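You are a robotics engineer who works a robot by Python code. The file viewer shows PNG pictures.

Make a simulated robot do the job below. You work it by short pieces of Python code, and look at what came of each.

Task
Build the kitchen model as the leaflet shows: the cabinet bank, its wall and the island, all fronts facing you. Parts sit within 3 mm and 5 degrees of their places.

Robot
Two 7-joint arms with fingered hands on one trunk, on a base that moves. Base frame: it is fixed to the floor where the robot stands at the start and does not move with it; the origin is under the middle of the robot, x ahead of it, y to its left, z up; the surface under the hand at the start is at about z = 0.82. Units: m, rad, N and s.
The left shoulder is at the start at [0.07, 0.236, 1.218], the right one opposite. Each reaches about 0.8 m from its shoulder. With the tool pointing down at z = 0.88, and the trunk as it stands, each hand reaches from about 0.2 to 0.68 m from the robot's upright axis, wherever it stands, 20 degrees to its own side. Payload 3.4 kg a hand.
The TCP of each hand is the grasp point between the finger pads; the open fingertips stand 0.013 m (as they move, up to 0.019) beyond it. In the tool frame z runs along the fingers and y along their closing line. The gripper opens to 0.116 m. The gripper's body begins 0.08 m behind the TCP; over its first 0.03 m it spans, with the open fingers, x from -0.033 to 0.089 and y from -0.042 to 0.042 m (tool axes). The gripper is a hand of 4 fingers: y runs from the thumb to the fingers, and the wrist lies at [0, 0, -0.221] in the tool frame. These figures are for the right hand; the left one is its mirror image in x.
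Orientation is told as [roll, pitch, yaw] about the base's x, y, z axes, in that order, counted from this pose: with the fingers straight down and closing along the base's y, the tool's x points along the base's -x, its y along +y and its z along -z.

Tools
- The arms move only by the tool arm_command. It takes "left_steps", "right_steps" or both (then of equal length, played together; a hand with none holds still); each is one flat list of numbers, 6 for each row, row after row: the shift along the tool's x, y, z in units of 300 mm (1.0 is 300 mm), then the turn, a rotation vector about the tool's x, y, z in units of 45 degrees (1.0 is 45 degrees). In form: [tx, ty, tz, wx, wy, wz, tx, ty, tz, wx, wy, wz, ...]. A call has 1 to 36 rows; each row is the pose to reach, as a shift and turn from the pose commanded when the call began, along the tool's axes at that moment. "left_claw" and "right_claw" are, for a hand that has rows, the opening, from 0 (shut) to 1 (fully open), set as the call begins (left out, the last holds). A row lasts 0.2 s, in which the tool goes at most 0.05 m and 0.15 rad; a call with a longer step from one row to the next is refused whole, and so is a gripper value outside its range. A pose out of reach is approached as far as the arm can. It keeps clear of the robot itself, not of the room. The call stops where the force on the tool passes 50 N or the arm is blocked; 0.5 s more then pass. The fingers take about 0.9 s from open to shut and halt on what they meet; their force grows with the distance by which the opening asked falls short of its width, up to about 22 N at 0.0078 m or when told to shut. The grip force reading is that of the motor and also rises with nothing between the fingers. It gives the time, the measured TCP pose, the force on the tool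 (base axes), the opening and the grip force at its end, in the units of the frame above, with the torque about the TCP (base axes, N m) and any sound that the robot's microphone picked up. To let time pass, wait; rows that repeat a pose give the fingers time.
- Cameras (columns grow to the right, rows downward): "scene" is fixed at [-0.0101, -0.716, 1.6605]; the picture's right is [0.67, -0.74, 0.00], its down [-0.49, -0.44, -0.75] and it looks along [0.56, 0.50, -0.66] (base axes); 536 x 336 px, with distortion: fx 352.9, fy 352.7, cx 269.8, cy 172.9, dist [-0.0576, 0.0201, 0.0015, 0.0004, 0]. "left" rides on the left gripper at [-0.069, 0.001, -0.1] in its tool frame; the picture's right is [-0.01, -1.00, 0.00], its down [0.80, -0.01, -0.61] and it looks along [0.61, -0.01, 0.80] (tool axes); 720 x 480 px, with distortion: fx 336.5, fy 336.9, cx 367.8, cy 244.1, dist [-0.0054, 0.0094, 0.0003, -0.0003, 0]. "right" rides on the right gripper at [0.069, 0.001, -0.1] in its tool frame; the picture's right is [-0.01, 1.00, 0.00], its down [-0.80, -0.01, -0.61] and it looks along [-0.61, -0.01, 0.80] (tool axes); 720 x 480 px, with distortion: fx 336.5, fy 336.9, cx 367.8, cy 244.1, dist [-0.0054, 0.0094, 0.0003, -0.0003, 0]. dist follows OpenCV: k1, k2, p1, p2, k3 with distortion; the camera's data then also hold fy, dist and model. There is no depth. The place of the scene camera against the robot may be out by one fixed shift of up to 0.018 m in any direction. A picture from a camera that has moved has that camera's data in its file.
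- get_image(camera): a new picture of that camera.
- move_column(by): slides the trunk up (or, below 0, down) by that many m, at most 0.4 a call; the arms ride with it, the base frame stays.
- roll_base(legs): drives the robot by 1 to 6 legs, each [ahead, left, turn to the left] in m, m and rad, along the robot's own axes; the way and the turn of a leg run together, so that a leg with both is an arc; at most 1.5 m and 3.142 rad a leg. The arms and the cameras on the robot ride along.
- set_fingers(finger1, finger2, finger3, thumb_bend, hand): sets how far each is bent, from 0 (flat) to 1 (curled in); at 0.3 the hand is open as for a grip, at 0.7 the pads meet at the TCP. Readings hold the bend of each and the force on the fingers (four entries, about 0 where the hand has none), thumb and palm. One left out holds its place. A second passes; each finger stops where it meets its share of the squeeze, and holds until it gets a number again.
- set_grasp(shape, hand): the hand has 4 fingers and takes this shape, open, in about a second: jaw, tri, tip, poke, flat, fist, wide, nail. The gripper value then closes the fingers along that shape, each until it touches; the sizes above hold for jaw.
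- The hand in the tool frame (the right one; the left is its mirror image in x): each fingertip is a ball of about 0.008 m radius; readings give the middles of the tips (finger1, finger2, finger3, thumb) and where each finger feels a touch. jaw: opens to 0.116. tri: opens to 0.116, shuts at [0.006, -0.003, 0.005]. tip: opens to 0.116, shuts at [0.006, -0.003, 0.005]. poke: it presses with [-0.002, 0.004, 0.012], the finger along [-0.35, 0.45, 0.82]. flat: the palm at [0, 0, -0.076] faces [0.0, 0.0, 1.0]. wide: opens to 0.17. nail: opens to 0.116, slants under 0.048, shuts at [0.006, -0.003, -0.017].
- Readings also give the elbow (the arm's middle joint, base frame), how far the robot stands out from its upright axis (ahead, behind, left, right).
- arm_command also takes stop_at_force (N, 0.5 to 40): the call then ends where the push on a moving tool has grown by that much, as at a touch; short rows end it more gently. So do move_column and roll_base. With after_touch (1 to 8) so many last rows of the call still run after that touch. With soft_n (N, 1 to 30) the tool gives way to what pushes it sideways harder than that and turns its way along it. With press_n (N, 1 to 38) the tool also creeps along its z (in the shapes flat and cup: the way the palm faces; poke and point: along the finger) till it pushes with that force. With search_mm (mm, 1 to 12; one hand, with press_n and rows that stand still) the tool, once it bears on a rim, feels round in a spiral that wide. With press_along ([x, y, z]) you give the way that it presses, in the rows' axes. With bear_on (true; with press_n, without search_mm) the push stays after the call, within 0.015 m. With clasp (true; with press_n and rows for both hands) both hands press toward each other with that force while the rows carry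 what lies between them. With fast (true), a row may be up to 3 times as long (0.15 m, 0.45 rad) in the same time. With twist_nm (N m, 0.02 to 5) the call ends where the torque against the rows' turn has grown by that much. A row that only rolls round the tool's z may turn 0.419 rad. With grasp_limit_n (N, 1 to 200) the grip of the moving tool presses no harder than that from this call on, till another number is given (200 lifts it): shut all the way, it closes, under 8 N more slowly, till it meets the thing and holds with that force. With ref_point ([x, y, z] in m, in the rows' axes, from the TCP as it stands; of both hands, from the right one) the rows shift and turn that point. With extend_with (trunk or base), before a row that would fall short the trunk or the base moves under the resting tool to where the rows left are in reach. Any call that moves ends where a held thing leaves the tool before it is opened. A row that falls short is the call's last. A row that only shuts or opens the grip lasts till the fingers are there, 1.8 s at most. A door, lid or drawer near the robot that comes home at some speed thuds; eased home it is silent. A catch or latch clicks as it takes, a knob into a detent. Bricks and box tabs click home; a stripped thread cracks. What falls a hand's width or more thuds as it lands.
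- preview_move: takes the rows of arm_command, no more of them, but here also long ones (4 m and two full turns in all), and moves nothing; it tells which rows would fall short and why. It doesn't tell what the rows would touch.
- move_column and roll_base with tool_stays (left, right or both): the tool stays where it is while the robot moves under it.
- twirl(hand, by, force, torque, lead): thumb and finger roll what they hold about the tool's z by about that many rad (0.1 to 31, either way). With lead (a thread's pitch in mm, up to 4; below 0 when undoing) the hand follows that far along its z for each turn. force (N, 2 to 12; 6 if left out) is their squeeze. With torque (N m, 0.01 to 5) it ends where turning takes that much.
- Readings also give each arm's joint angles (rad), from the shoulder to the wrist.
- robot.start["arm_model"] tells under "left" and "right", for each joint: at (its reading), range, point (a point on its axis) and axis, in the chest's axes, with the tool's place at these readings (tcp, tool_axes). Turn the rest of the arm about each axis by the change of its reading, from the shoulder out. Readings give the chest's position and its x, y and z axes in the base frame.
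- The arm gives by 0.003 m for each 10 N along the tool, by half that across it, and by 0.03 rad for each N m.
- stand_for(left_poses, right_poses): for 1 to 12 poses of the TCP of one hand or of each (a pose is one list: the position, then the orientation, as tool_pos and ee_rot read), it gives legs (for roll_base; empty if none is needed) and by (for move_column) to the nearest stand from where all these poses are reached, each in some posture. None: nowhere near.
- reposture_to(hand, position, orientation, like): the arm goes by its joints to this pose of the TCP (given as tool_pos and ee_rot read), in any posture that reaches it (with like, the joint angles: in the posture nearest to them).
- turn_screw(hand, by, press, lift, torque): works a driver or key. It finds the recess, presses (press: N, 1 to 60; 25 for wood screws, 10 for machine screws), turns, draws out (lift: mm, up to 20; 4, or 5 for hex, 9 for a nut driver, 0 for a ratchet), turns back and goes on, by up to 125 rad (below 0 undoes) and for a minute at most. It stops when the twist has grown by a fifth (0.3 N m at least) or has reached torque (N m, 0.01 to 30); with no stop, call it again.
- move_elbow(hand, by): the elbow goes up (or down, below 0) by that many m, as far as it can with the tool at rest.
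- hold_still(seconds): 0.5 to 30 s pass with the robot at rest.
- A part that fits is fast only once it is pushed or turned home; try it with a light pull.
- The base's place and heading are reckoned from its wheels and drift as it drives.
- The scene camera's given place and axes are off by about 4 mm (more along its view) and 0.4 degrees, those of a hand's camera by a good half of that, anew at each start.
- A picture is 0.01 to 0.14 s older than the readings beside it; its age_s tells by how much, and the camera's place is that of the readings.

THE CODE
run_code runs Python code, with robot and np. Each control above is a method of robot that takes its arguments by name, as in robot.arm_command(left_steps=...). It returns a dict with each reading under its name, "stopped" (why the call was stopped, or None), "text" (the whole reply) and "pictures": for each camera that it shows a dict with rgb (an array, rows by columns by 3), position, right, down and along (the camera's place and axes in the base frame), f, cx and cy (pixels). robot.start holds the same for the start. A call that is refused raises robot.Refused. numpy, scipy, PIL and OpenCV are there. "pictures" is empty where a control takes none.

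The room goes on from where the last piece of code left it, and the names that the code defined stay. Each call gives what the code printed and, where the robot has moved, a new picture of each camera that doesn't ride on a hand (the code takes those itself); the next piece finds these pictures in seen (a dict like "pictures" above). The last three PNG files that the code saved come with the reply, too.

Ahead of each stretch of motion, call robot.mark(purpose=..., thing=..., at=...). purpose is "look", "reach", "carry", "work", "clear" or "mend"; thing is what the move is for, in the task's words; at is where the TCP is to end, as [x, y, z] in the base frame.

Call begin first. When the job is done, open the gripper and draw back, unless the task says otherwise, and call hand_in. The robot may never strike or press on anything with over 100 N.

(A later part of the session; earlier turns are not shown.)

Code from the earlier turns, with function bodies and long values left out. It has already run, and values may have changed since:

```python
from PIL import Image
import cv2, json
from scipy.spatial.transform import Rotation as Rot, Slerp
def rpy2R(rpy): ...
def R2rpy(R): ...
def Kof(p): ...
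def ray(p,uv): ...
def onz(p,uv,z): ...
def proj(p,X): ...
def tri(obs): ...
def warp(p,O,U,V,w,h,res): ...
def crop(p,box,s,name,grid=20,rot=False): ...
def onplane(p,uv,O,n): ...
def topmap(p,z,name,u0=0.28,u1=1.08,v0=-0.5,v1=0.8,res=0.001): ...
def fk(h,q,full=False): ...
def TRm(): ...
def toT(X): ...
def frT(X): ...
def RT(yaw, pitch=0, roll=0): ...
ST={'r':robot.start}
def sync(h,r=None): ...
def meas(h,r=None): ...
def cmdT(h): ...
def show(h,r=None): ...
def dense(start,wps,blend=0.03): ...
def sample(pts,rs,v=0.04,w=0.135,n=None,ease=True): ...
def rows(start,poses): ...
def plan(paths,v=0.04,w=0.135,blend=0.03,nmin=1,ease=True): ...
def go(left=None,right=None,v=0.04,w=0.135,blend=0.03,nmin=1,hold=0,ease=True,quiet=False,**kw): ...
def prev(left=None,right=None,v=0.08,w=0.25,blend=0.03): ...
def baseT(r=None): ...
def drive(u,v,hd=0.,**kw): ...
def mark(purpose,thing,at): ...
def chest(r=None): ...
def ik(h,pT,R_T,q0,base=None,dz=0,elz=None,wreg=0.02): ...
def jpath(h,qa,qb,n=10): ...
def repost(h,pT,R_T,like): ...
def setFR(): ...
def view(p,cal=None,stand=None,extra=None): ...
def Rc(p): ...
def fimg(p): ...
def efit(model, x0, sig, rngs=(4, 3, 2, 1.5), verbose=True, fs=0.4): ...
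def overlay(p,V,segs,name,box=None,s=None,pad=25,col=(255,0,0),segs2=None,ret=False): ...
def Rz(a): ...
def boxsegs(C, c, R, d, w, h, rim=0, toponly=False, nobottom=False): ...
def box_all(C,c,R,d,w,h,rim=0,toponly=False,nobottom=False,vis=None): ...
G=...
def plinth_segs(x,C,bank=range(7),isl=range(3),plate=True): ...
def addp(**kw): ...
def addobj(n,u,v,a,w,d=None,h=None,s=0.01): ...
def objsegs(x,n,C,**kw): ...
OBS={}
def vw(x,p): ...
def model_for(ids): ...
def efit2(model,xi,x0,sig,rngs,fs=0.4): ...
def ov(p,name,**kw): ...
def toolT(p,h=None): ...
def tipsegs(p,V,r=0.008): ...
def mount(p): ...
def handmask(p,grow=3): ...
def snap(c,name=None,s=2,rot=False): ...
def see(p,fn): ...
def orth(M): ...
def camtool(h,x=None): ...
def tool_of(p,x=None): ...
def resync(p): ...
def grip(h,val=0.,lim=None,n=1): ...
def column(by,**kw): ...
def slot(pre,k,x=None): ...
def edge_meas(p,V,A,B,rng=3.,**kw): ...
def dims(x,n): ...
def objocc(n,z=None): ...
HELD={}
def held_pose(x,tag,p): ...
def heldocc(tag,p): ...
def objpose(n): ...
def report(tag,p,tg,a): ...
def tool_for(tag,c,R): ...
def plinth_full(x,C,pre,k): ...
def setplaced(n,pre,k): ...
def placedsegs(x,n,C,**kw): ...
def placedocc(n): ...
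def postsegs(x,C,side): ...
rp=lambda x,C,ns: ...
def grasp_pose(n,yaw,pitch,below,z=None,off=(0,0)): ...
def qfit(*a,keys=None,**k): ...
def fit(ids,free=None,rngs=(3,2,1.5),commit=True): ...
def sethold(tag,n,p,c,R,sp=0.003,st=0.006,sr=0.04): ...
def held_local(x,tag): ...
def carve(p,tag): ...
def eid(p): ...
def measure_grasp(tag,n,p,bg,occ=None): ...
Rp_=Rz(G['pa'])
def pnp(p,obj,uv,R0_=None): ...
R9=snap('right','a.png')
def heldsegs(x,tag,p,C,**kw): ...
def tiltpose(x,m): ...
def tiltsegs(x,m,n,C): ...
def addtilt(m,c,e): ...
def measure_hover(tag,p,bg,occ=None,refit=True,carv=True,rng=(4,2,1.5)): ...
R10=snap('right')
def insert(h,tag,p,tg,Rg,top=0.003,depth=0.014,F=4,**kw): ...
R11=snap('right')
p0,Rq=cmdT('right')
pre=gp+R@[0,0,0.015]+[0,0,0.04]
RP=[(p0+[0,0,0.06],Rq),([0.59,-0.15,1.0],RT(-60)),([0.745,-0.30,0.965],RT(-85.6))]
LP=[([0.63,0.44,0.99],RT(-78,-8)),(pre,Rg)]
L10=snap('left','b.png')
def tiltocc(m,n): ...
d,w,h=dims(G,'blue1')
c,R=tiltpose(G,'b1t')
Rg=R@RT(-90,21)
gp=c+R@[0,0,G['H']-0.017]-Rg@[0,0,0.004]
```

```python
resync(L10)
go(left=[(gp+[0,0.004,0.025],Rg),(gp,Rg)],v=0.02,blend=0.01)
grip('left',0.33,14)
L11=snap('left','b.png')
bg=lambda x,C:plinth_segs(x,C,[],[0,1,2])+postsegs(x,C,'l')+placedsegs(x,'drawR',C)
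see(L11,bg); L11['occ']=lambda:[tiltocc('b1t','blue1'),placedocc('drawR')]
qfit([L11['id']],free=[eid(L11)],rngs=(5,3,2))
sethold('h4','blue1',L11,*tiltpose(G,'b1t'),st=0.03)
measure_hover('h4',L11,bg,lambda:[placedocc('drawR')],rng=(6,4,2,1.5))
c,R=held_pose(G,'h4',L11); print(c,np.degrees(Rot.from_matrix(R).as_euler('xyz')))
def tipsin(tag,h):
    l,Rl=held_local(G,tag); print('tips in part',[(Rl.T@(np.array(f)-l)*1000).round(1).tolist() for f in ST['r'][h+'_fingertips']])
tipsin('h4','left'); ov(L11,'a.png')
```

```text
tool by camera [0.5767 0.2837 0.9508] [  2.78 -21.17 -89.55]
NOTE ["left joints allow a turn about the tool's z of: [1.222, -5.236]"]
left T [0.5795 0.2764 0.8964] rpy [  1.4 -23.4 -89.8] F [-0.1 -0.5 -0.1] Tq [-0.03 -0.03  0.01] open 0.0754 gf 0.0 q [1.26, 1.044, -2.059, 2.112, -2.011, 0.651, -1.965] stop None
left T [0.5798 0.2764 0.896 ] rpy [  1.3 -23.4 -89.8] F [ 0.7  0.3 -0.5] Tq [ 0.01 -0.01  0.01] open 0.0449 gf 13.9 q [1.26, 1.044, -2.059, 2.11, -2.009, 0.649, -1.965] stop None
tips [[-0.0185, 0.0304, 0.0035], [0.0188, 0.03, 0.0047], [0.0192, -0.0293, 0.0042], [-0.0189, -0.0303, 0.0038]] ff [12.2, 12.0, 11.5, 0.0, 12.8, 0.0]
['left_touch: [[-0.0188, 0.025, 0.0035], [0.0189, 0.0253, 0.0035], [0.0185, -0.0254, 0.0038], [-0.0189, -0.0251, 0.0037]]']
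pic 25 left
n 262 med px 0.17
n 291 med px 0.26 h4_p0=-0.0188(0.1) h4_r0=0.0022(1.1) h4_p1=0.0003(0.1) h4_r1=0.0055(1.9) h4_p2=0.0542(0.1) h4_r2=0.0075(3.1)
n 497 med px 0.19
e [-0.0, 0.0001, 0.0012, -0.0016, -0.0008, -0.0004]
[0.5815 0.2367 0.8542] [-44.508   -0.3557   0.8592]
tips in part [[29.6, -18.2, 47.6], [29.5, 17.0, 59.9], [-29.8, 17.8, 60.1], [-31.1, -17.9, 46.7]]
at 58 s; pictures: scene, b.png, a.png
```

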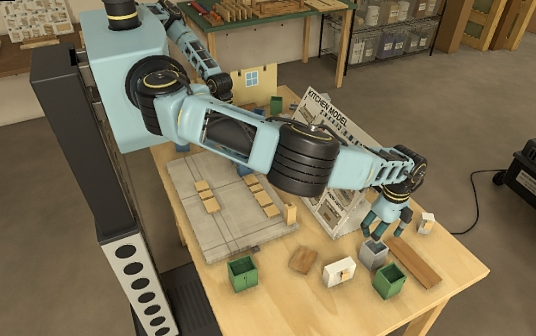

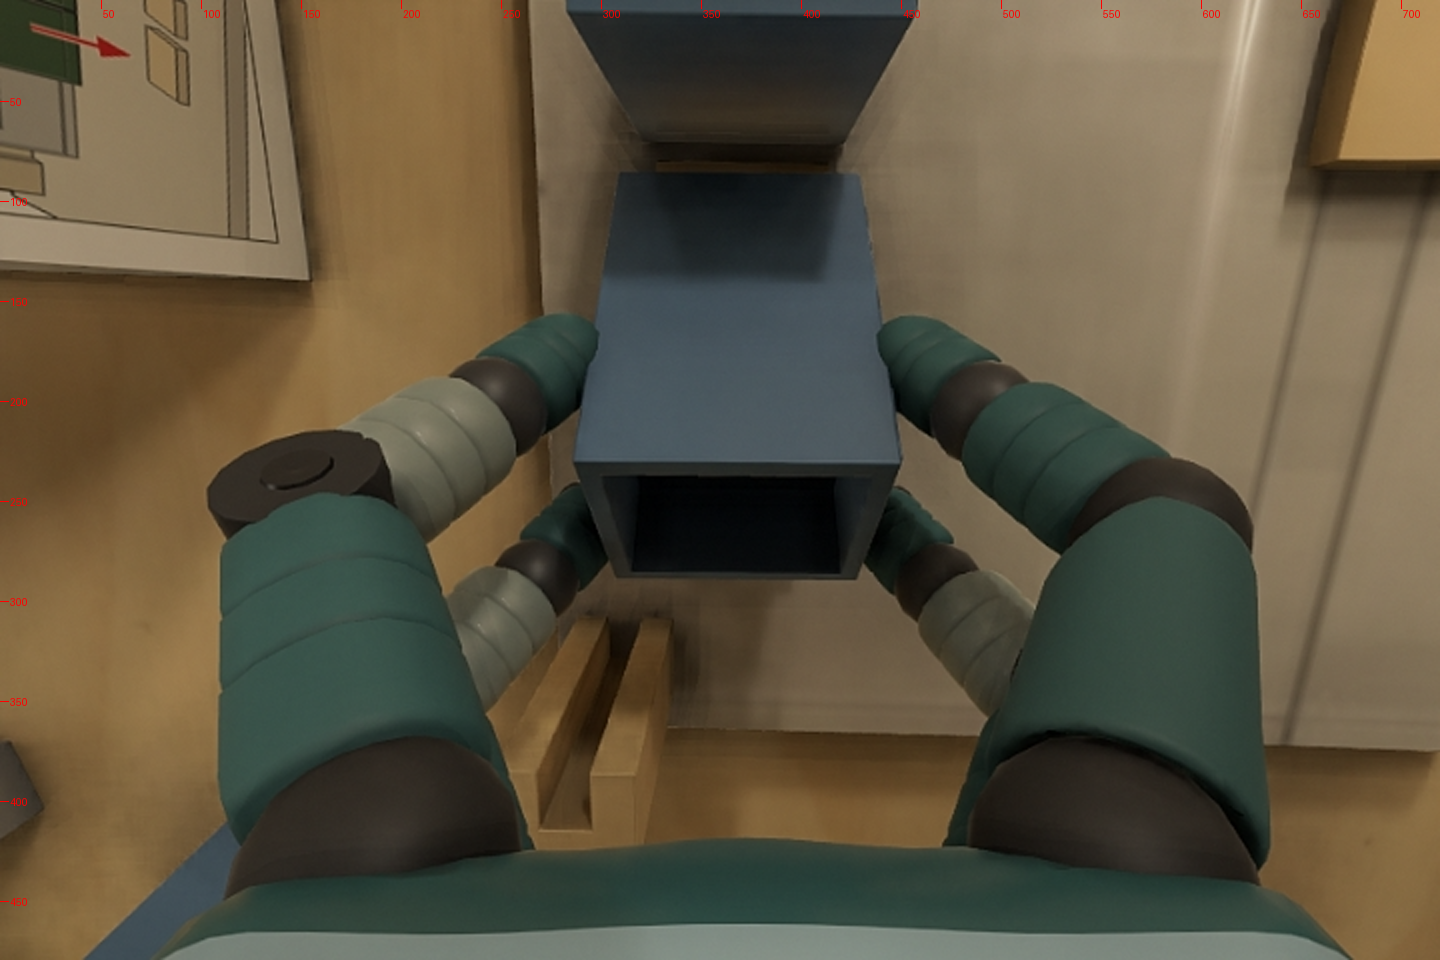

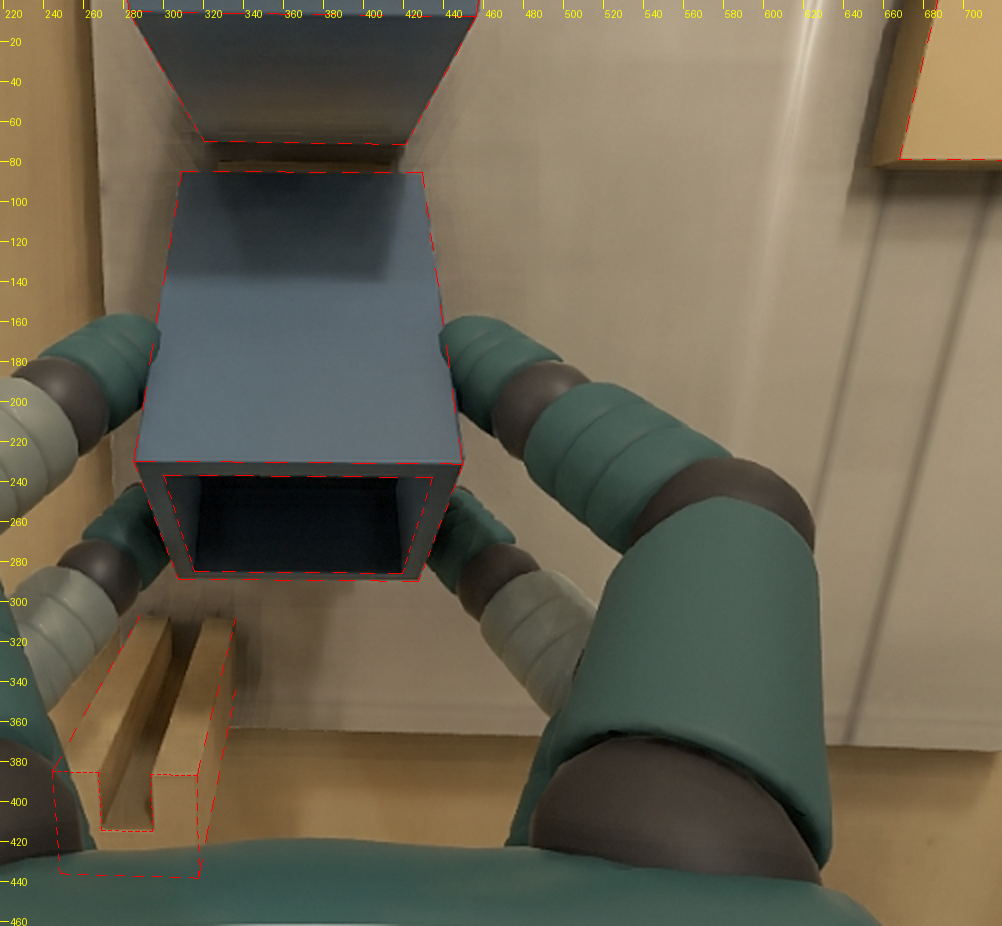

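```python
resync(L11)
tg=slot('b',1)+[0,0,G['zp']]
cA=c+R@[0,-0.001,0.02]; cB=tg+[0,0.010,0.014]
wp=[tool_for('h4',cA,R)]
for s_ in (0.25,0.5,0.75,1):
    Ri=Rot.from_rotvec(Rot.from_matrix(Rp_@R.T).as_rotvec()*s_).as_matrix()@R
    wp.append(tool_for('h4',cA+(cB-cA)*s_+[0,0,0.004*np.sin(np.pi*s_)],Ri))
wp.append(tool_for('h4',tg+[0,0.003,0.006],Rp_))
prev(left=wp)
go(left=wp,v=0.012,w=0.1,blend=0.004,hold=1,stop_at_force=6)
L12=snap('left')
measure_hover('h4',L12,lambda x,C:plinth_segs(x,C,[0],[0,1,2])+postsegs(x,C,'l')+placedsegs(x,'drawR',C),lambda:[placedocc('drawR')])
report('h4',L12,tg,G['pa']); ov(L12,'a.png',box=(0,0,720,480))
```

```text
tool by camera [0.58   0.2755 0.8964] [  1.13 -23.4  -89.67]
5 rows: every row is in reach
left fingertips at the last pose, as now bent (base frame): [[0.648, -0.023, 0.901], [0.661, 0.01, 0.914], [0.605, 0.033, 0.914], [0.592, 0.0, 0.9]]
NOTE ["left joints allow a turn about the tool's z of: [1.571, -4.887]"]
left T [0.58   0.2325 0.9127] rpy [  0.6  21.4 -90.3] F [ 0.2  0.3 -1. ] Tq [-0.02 -0.01  0.01] open 0.0447 gf 14.2 q [1.33, 0.284, -2.03, 1.847, -1.936, 1.52, -1.454] stop None
pic 26 left
n 212 med px 0.29 h4_p0=-0.0203(0.2) h4_r0=-0.0132(1.9) h4_p1=0.0005(0.2) h4_r1=0.0014(3.5) h4_p2=0.0535(0.2) h4_r2=0.0039(3.4)
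n 446 med px 0.28
e [0.0008, -0.0005, -0.0005, 0.0001, -0.0002, -0.0006]
part bottom [0.5825 0.2348 0.854 ] minus target [1.2 3.3 6.1] rot [-0.56 -0.28 -0.06]
at 62 s; pictures: scene, a.png
```

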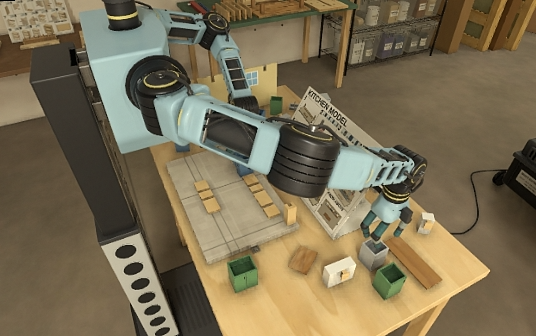

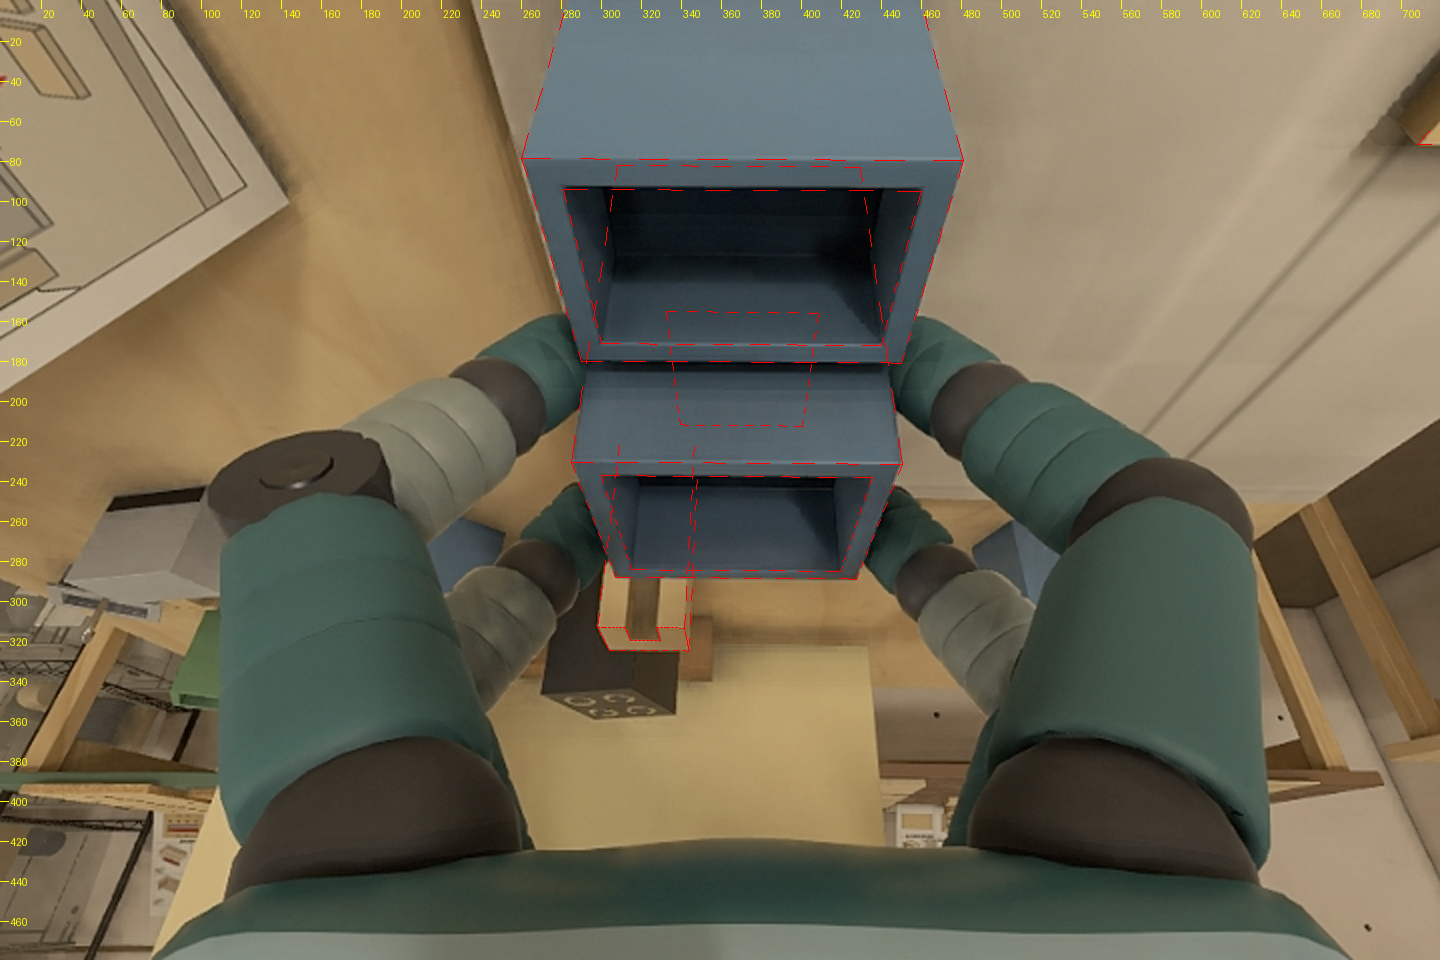

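```python
def upper(x,tag,p,C,cut=0.014):
    n=HELD[tag][0]; c,R=held_pose(x,tag,p); d,w,h=dims(x,n)
    return box_all(C,c+R@[0,0,h-cut],R,d,w,cut,x['rim'] if n+'_h' not in x else 0,nobottom=True)
sv=dict(G); o11,o12=OBS[L11['id']],OBS[L12['id']]
for p in (L11,L12):
    OBS[p['id']]=(p,lambda x,C,p=p:upper(x,'h4',p,C)); qfit([p['id']],free=['h4_'],rngs=(2,1.5,1.5),keys=['h4'])
OBS[L11['id']]=o11; qfit([L11['id']],free=['h4_'],rngs=(4,2,1.5),keys=['h4']); report('h4',L12,tg,G['pa'])
OBS[L12['id']]=o12
a=np.hstack([cv2.resize(p['rgb'][200:300,275:465],None,fx=4,fy=4,interpolation=cv2.INTER_CUBIC) for p in (L11,L12)]); Image.fromarray(a).save('a.png')
```

```text
n 237 med px 0.19 h4_p0=-0.0197(0.2) h4_r0=-0.0037(1.6) h4_p1=0.0007(0.2) h4_r1=-0.0014(3.0) h4_p2=0.0536(0.1) h4_r2=-0.0019(2.9)
n 234 med px 0.26 h4_p0=-0.0202(0.2) h4_r0=-0.0130(1.8) h4_p1=0.0006(0.2) h4_r1=0.0006(3.0) h4_p2=0.0535(0.1) h4_r2=0.0023(2.6)
n 557 med px 0.21 h4_p0=-0.0188(0.1) h4_r0=0.0022(1.1) h4_p1=0.0003(0.1) h4_r1=0.0052(1.8) h4_p2=0.0542(0.1) h4_r2=0.0068(3.0)
part bottom [0.5822 0.2364 0.8539] minus target [1.  4.9 6. ] rot [ 0.32 -0.07  0.1 ]
at 62 s; pictures: a.png
```

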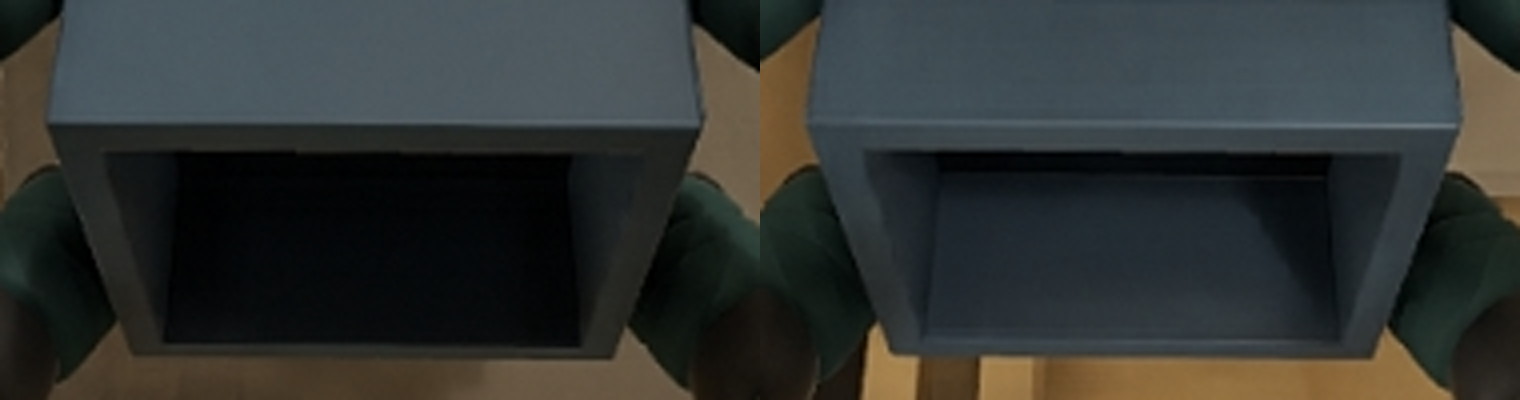

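```python
def final(h,tag,p,tg,Rg,bg,occ,top=0.003,refit=False,tol=0.0012,depth=0.014,F=4):
    resync(p)
    go(**{h:[tool_for(tag,tg+[0,0,top],Rg)]},v=0.01,hold=1,quiet=True)
    q=snap(h); measure_hover(tag,q,bg,occ,refit=refit); report(tag,q,tg,G['pa'])
    c,R=held_pose(G,tag,q)
    if np.linalg.norm((c-tg)[:2])>0.0025: print('too far, no insertion'); return q
    insert(h,tag,q,tg,Rg,top=top-0.001,depth=depth,F=F)
    q=snap(h); measure_hover(tag,q,bg,occ,refit=False); report(tag,q,tg,G['pa'])
    return q
bg=lambda x,C:plinth_segs(x,C,[],[0,1,2])+postsegs(x,C,'l')+placedsegs(x,'drawR',C)
L13=final('left','h4',L12,tg,Rp_,bg,lambda:[placedocc('drawR')])
ov(L13,'a.png',box=(200,0,540,400))
```

```text
tool by camera [0.5814 0.2341 0.9112] [  0.51  21.42 -90.27]
NOTE ["left joints allow a turn about the tool's z of: [1.571, -4.887]"]
pic 27 left
n 515 med px 0.3
e [-0.0001, 0.0007, 0.0004, -0.0003, -0.0011, 0.0005]
part bottom [0.5814 0.2307 0.8505] minus target [ 0.1 -0.8  2.7] rot [-0.1   0.16  0.13]
tool by camera [0.5808 0.2289 0.9079] [  0.26  21.   -90.34]
STOPPED stopped in row 7 (left hand): the force on the tool changed by as much as was asked; the commanded pose now lies on the row's line, as far along as the tool got
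NOTE ["left joints allow a turn about the tool's z of: [1.571, -4.887]", "stopped in row 7 (left hand): the force on the tool changed by as much as was asked; the commanded pose now lies on the row's line, as far along as the tool got"]
left T [0.5792 0.2289 0.8955] rpy [  0.6  21.  -90.7] F [-0.2  1.9 -1.1] Tq [0.08 0.04 0.07] open 0.0449 gf 14.5 q [1.3, 0.26, -2.046, 1.805, -1.96, 1.492, -1.459] stop stopped in row 7 (left hand): the force on the tool changed by as much as was asked; the commanded pose now lies on the row's line, as far along as the tool got
part bottom by reading minus target [-1.2 -0.7 -9.7]
pic 28 left
n 474 med px 0.38
e [0.0004, -0.0006, 0.0, -0.0009, -0.0011, 0.0001]
part bottom [0.5818 0.2315 0.8391] minus target [ 0.6 -0.  -8.8] rot [-0.15 -0.19 -0.29]
at 65 s; pictures: scene, a.png
```

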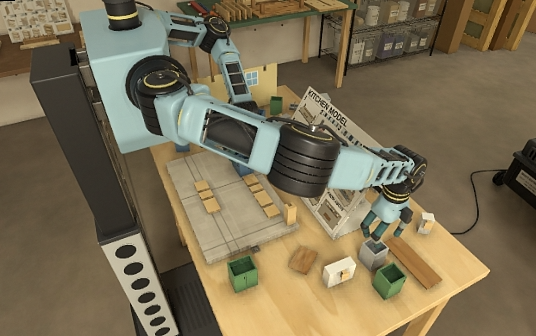

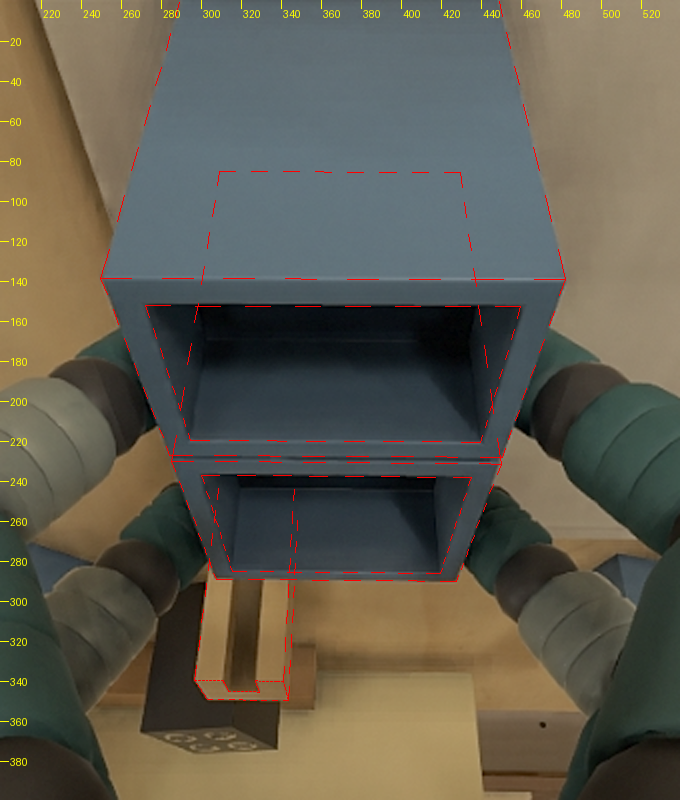

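```python
def edgeres(tag,p):
    V=vw(G,p); o=[]
    for A,B in heldsegs(G,tag,p,V['position']):
        t,u,nn=edge_meas(p,V,A,B,3.)
        o.append(round(float(np.median(((u-proj(V,A+t[:,None]*(B-A)))*nn).sum(1))),1) if len(t)>2 else None)
    print('edge res',o)
p0,Rq=tool_of(L13); resync(L13)
mark('clear','blue cabinet',p0+[0,0,0.06])
grip('left',0.64)
gp,gR=grasp_pose('oven',np.degrees(G['oven_a'])+90,0,0.02)
mark('reach','cooker',gp)
LP=[(p0+[0,0,0.06],Rq),([0.62,0.40,0.975],RT(-80,6)),(gp+[0,0,0.075],gR),(gp,gR)]
prev(left=LP)
go(left=LP,blend=0.022)
L14=snap('left')
see(L14,lambda x,C:rp(x,C,['oven','blue2'])); qfit([L14['id']],free=[eid(L14)],rngs=(6,4,2))
t,R=tool_of(L14); print('tool minus grasp',(t-gp)*1000,np.degrees(R2rpy(R)))
```

```text
tool by camera [0.5809 0.2297 0.8964] [  0.64  20.96 -90.62]
left T [0.5796 0.2274 0.8965] rpy [  0.7  20.9 -90.9] F [ 0.9  0.7 -0.3] Tq [-0.03  0.01  0.02] open 0.0727 gf 0.1 q [1.299, 0.257, -2.046, 1.805, -1.962, 1.491, -1.457] stop None
tips [[-0.0192, 0.0453, 0.0047], [0.0192, 0.0446, 0.0052], [0.0193, -0.0446, 0.0041], [-0.0191, -0.0449, 0.0036]] ff [0.1, 0.1, 0.0, 0.1, 0.1, 0.1]
6 rows: every row is in reach
left fingertips at the last pose, as now bent (base frame): [[0.823, 0.192, 0.878], [0.826, 0.23, 0.878], [0.736, 0.236, 0.879], [0.733, 0.199, 0.879]]
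NOTE ["left joints allow a turn about the tool's z of: [0.873, -5.061]"]
left T [0.6485 0.4857 0.8834] rpy [  0.   -0.3 -72.8] F [-0.5 -0.5  0.1] Tq [-0.    0.01  0.01] open 0.0729 gf 0.1 q [1.372, 1.194, -2.068, 1.796, -1.836, 0.927, -2.131] stop None
pic 29 left
n 321 med px 0.2
tool minus grasp [ 0.7709 -1.482   1.3918] [ -0.0757  -0.1471 -72.6945]
at 69 s; pictures: scene
```

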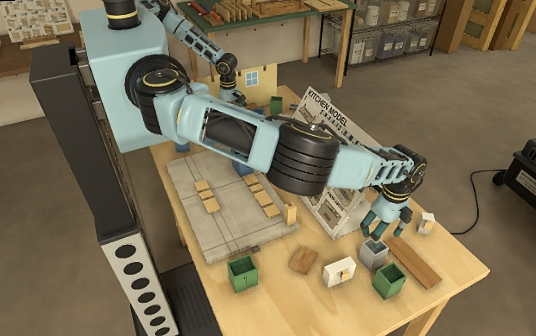

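```python
assert np.linalg.norm(t-gp)<0.004
resync(L14)
grip('left',0.33,14)
L15=snap('left','b.png')
measure_grasp('h5','oven',L15,lambda x,C:rp(x,C,['blue2'])); tipsin('h5','left'); edgeres('h5',L15)
ov(L15,'a.png')
tg=slot('b',3)+[0,0,G['zp']]
p0,Rq=resync(L15); pe,Re=tool_for('h5',tg+[0,-0.008,0.02],Rp_)
LP=[(p0+[0,0,0.11],Rq),([0.56,0.30,1.01],RT(20)),(pe+[0,-0.005,0.075],Re),(pe,Re)]
print(pe,np.degrees(R2rpy(Re))); prev(left=LP)
```

```text
tool by camera [0.6481 0.4849 0.8835] [ -0.08  -0.15 -72.69]
left T [0.6472 0.4852 0.8838] rpy [ -0.1  -0.2 -72.9] F [-0.9 -0.5  0. ] Tq [0.01 0.03 0.02] open 0.0445 gf 13.4 q [1.37, 1.192, -2.068, 1.794, -1.838, 0.925, -2.133] stop None
tips [[-0.0186, 0.0314, 0.0041], [0.0194, 0.0305, 0.0052], [0.0187, -0.0297, 0.0041], [-0.0182, -0.0299, 0.0046]] ff [12.5, 12.2, 12.5, 0.0, 12.2, 0.1]
['left_touch: [[-0.018, 0.0249, 0.0037], [0.0181, 0.0252, 0.0053], [0.0194, -0.0255, 0.0041], [-0.018, -0.024, 0.0037]]']
pic 30 left
n 111 med px 0.19
n 286 med px 0.13 h5_p0=0.0018(0.1) h5_r0=0.0018(0.9) h5_p1=0.0008(0.1) h5_r1=-0.0009(2.0) h5_p2=0.0618(0.1) h5_r2=0.0043(2.2)
part bottom [0.6489 0.487  0.8206] minus target [ 1.5  0.6 -0.2] rot [ 0.11 -0.05  0.25]
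tips in part [[-30.4, 20.6, 57.7], [-29.8, -17.4, 56.6], [30.4, -17.3, 57.7], [30.9, 19.6, 57.2]]
edge res [-0.0, -0.1, -0.1, -0.1, 0.0, -0.0, -0.3]
tool by camera [0.6486 0.4852 0.8824] [ -0.04  -0.17 -72.79]
[0.582  0.1391 0.9297] [ 0.009  -0.069  89.4339]
15 rows: every row is in reach
left fingertips at the last pose, as now bent (base frame): [[0.57, -0.055, 0.925], [0.556, -0.09, 0.924], [0.612, -0.113, 0.925], [0.626, -0.078, 0.925]]
at 70 s; pictures: scene, b.png, a.png
```

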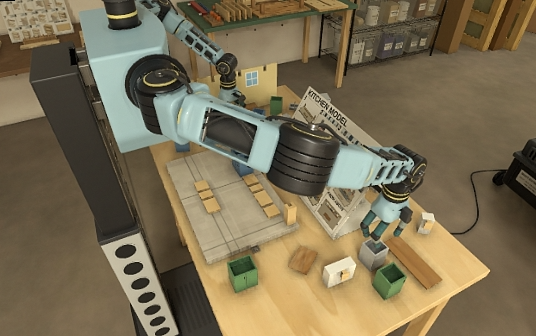

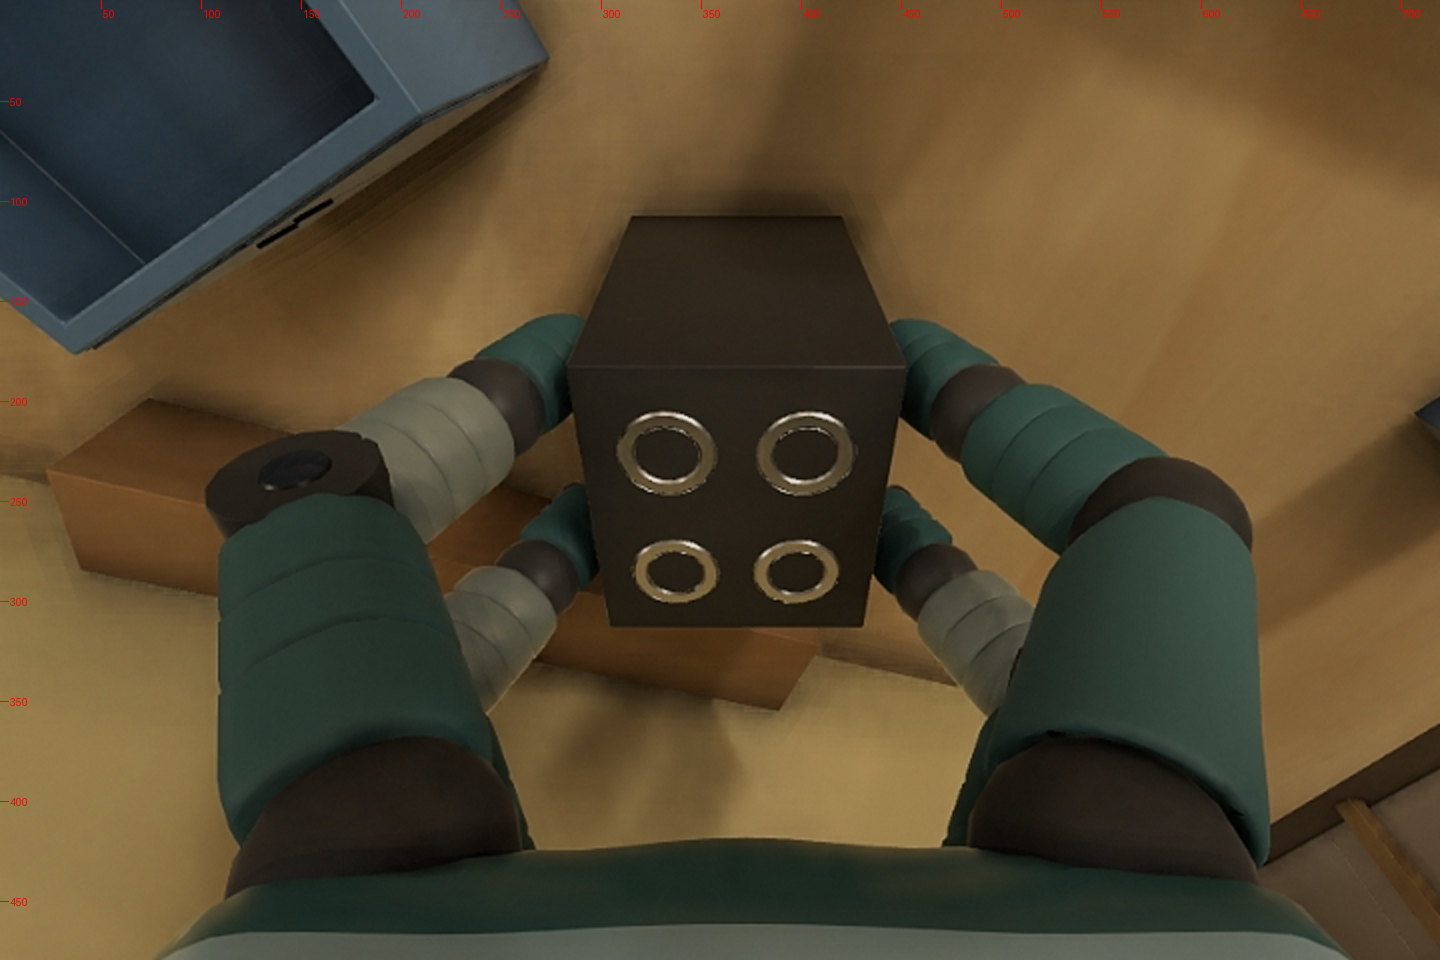

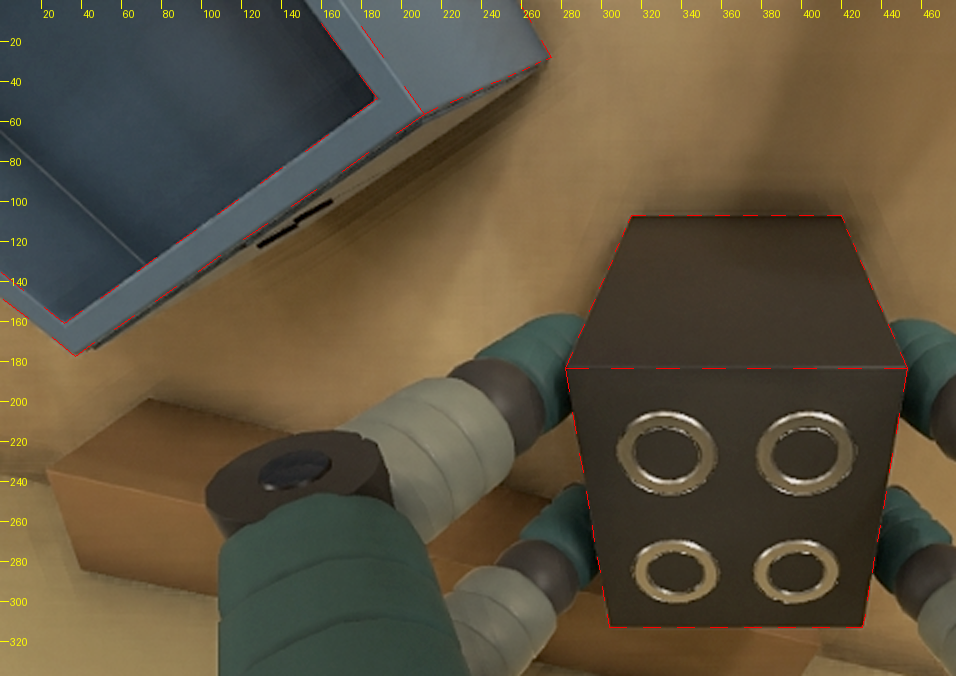

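```python
mark('carry','cooker',tool_for('h5',tg-[0,0,0.009],Rp_)[0])
go(left=[(p0+[0,0,0.11],Rq),([0.57,0.30,1.005],RT(20)),(pe+[0,0,0.06],Re)],blend=0.03)
L16=snap('left')
nb=lambda x,C:placedsegs(x,'drawR',C)+placedsegs(x,'blue1',C)
bg=lambda x,C:plinth_segs(x,C,[3,4,5,6],[0,1,2])+postsegs(x,C,'r')+nb(x,C)
oc=lambda:[placedocc('drawR'),placedocc('blue1')]
measure_hover('h5',L16,bg,oc,refit=False); edgeres('h5',L16); report('h5',L16,tg,G['pa']); ov(L16,'a.png',box=(0,0,720,480))
```

```text
NOTE ["left joints allow a turn about the tool's z of: [4.712, -1.396]"]
left T [0.5813 0.1387 0.9903] rpy [-0.1  0.1 89.6] F [ 0.1 -0.6 -0.9] Tq [ 0.03  0.01 -0.04] open 0.0445 gf 14.1 q [1.285, 0.346, -1.7, 1.983, -1.911, 1.478, 1.663] stop None
pic 31 left
n 529 med px 0.19
e [0.0008, -0.0008, -0.0011, 0.0022, 0.0015, -0.0]
edge res [0.3, -0.4, 0.1, -0.6, -1.0, -0.5, 0.1]
part bottom [0.5819 0.1382 0.9278] minus target [ 0.7 -7.2 79.9] rot [-0.01  0.1   0.2 ]
at 75 s; pictures: scene, a.png
```

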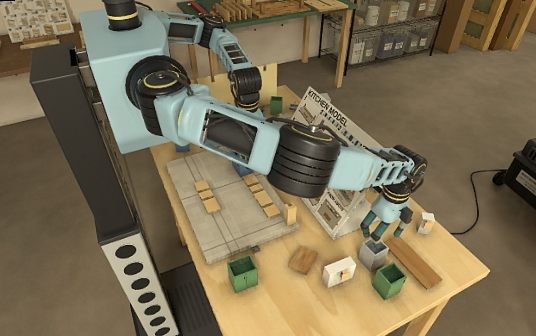

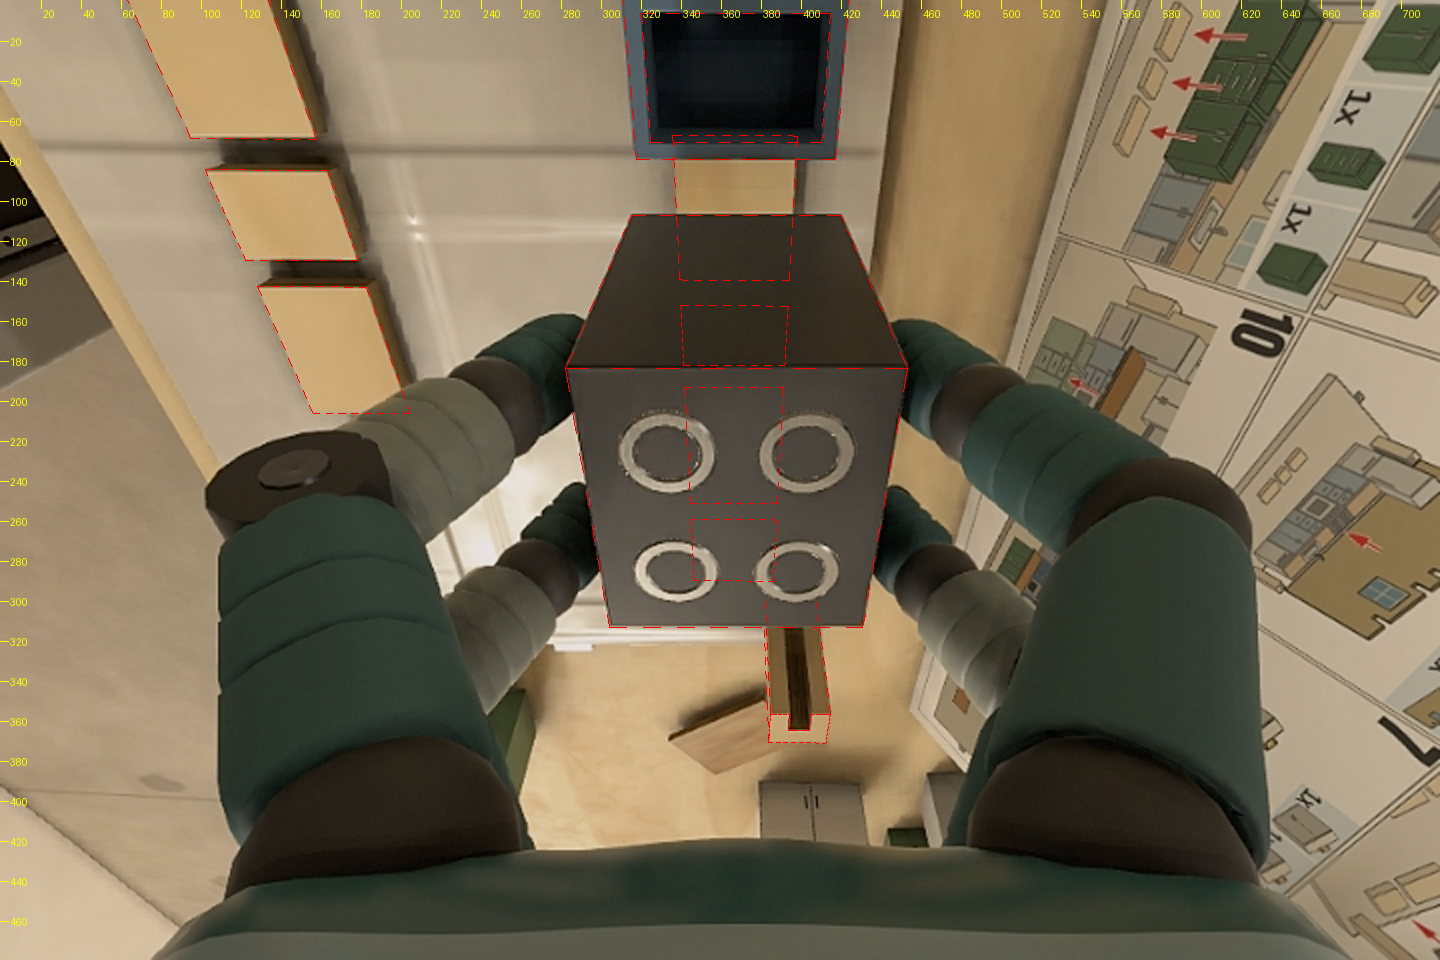

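```python
def final(h,tag,p,tg,Rg,bg,occ,side=0,top=0.004,refit=False,depth=0.014,F=4):
    resync(p); sd=np.array([0,side*0.001,0])
    c,R=held_pose(G,tag,p); wp=[]
    if c[2]-tg[2]>0.025: wp.append(tool_for(tag,tg+4*sd+[0,0,0.018],Rg))
    wp.append(tool_for(tag,tg+sd+[0,0,top],Rg))
    go(**{h:wp},v=0.022,blend=0.006,hold=1,quiet=True)
    q=snap(h); measure_hover(tag,q,bg,occ,refit=refit); report(tag,q,tg,G['pa']); edgeres(tag,q)
    c,R=held_pose(G,tag,q)
    if np.linalg.norm((c-tg-sd)[:2])>0.003: print('too far, no insertion'); return q
    insert(h,tag,q,tg,Rg,top=top-0.0015,depth=depth,F=F)
    q=snap(h); measure_hover(tag,q,bg,occ,refit=False); report(tag,q,tg,G['pa']); edgeres(tag,q)
    return q
measure_hover('h5',L16,bg,oc,refit=True,rng=(2,1.5))
bg2=lambda x,C:plinth_segs(x,C,[4,5,6],[0,1,2])+postsegs(x,C,'r')+nb(x,C)
L17=final('left','h5',L16,tg,Rp_,bg2,oc,side=-1)
ov(L17,'a.png',box=(0,0,720,480))
```

```text
n 210 med px 0.1 h5_p0=0.0013(0.1) h5_r0=0.0052(0.9) h5_p1=0.0008(0.1) h5_r1=-0.0001(1.6) h5_p2=0.0618(0.1) h5_r2=0.0038(2.1)
n 530 med px 0.19
e [0.0008, -0.0008, -0.0011, 0.0022, 0.0015, -0.0]
tool by camera [0.5828 0.1399 0.9895] [ 0.11 -0.05 89.64]
NOTE ["left joints allow a turn about the tool's z of: [4.712, -1.92]"]
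pic 32 left
n 678 med px 0.26
e [-0.0007, -0.0017, -0.001, 0.002, 0.001, 0.0003]
part bottom [0.5796 0.1441 0.8501] minus target [-1.5 -1.3  2.2] rot [0.13 0.14 0.1 ]
edge res [0.0, -0.3, -0.2, -0.1, None, -0.5, 0.6]
tool by camera [0.5805 0.1454 0.9119] [ 0.1  -0.   89.57]
STOPPED stopped in row 8 (left hand): the force on the tool changed by as much as was asked; the commanded pose now lies on the row's line, as far along as the tool got
NOTE ["left joints allow a turn about the tool's z of: [4.712, -1.92]", "stopped in row 8 (left hand): the force on the tool changed by as much as was asked; the commanded pose now lies on the row's line, as far along as the tool got"]
left T [0.5812 0.1457 0.9008] rpy [-0.3 -0.1 89.6] F [-2.1  0.5  0.1] Tq [ 0.04  0.04 -0.02] open 0.0445 gf 13.6 q [1.164, 0.328, -1.845, 1.836, -2.073, 1.307, 1.623] stop stopped in row 8 (left hand): the force on the tool changed by as much as was asked; the commanded pose now lies on the row's line, as far along as the tool got
part bottom by reading minus target [-0.4 -0.9 -8.9]
pic 33 left
n 611 med px 0.2
e [-0.0007, -0.0008, -0.0004, 0.0021, 0.0018, 0.0006]
part bottom [0.5819 0.1455 0.8384] minus target [ 0.8  0.1 -9.5] rot [ 0.   -0.12  0.08]
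edge res [0.0, -0.3, -0.2, -0.1, None, None, None]
at 79 s; pictures: scene, a.png
```

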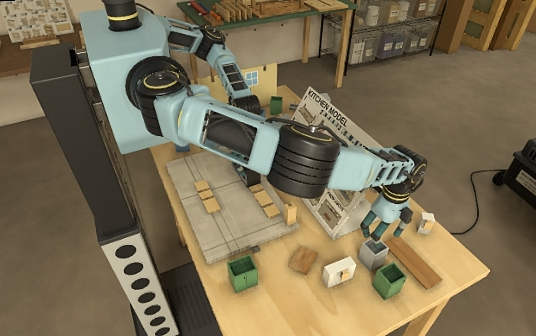

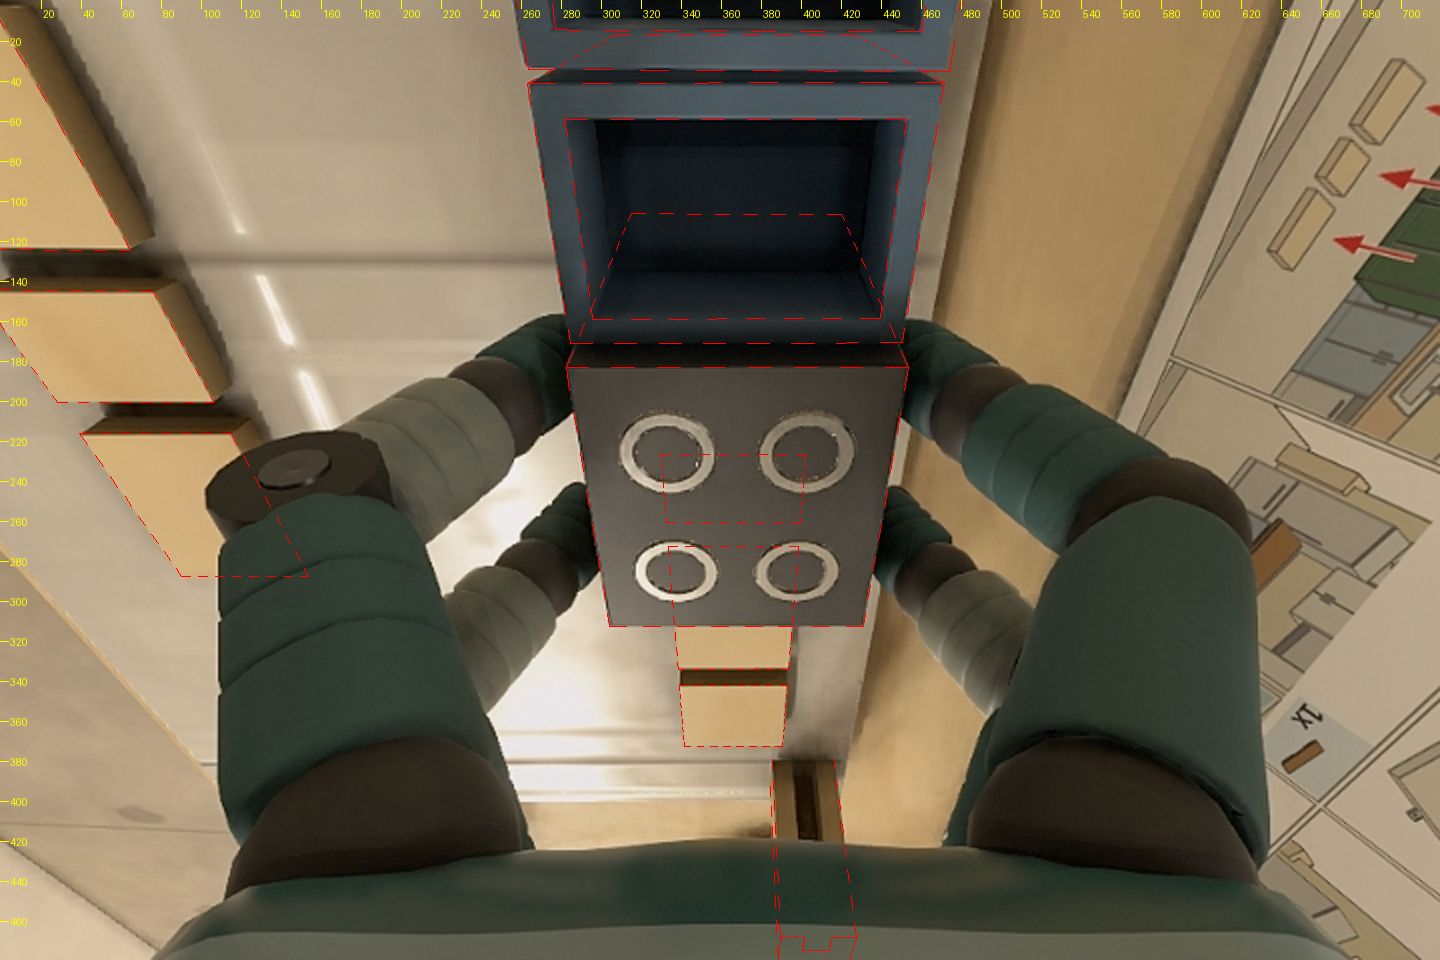

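```python
setplaced('oven','b',3)
p0,Rq=resync(L17)
mark('clear','cooker',p0+[0,0,0.06])
grip('left',0.68)
LP=[(p0+[0,0,0.07],Rq),([0.66,0.36,1.04],RT(135,3)),([0.82,0.38,1.07],RT(168,10))]
prev(left=LP)
mark('reach','fridge',[0.98,0.345,0.96])
go(left=LP,blend=0.03)
L18=snap('left','a.png',rot=True)
```

```text
tool by camera [0.5825 0.1469 0.9002] [-0.16  0.12 89.55]
left T [0.582  0.1464 0.901 ] rpy [-0.5  0.2 89.4] F [-0.5 -0.5 -0.1] Tq [0.01 0.   0.03] open 0.078 gf 0.0 q [1.162, 0.33, -1.845, 1.836, -2.077, 1.306, 1.623] stop None
tips [[-0.0185, 0.0481, 0.0048], [0.0191, 0.0483, 0.0052], [0.0191, -0.0468, 0.0043], [-0.0185, -0.0467, 0.0038]] ff [0.0, 0.1, 0.0, 0.1, 0.0, 0.0]
8 rows: every row is in reach
left fingertips at the last pose, as now bent (base frame): [[0.86, 0.021, 1.062], [0.891, 0.001, 1.069], [0.943, 0.08, 1.07], [0.913, 0.1, 1.063]]
NOTE ["left joints allow a turn about the tool's z of: [5.061, -0.873]"]
left T [0.8198 0.3774 1.0703] rpy [ -0.2  10.1 167.8] F [-0.1  0.2  0. ] Tq [0.01 0.05 0.  ] open 0.0782 gf 0.1 q [1.429, 0.84, -1.494, 1.546, -1.754, 1.384, 2.073] stop None
pic 34 left
at 84 s; pictures: scene, a.png
```

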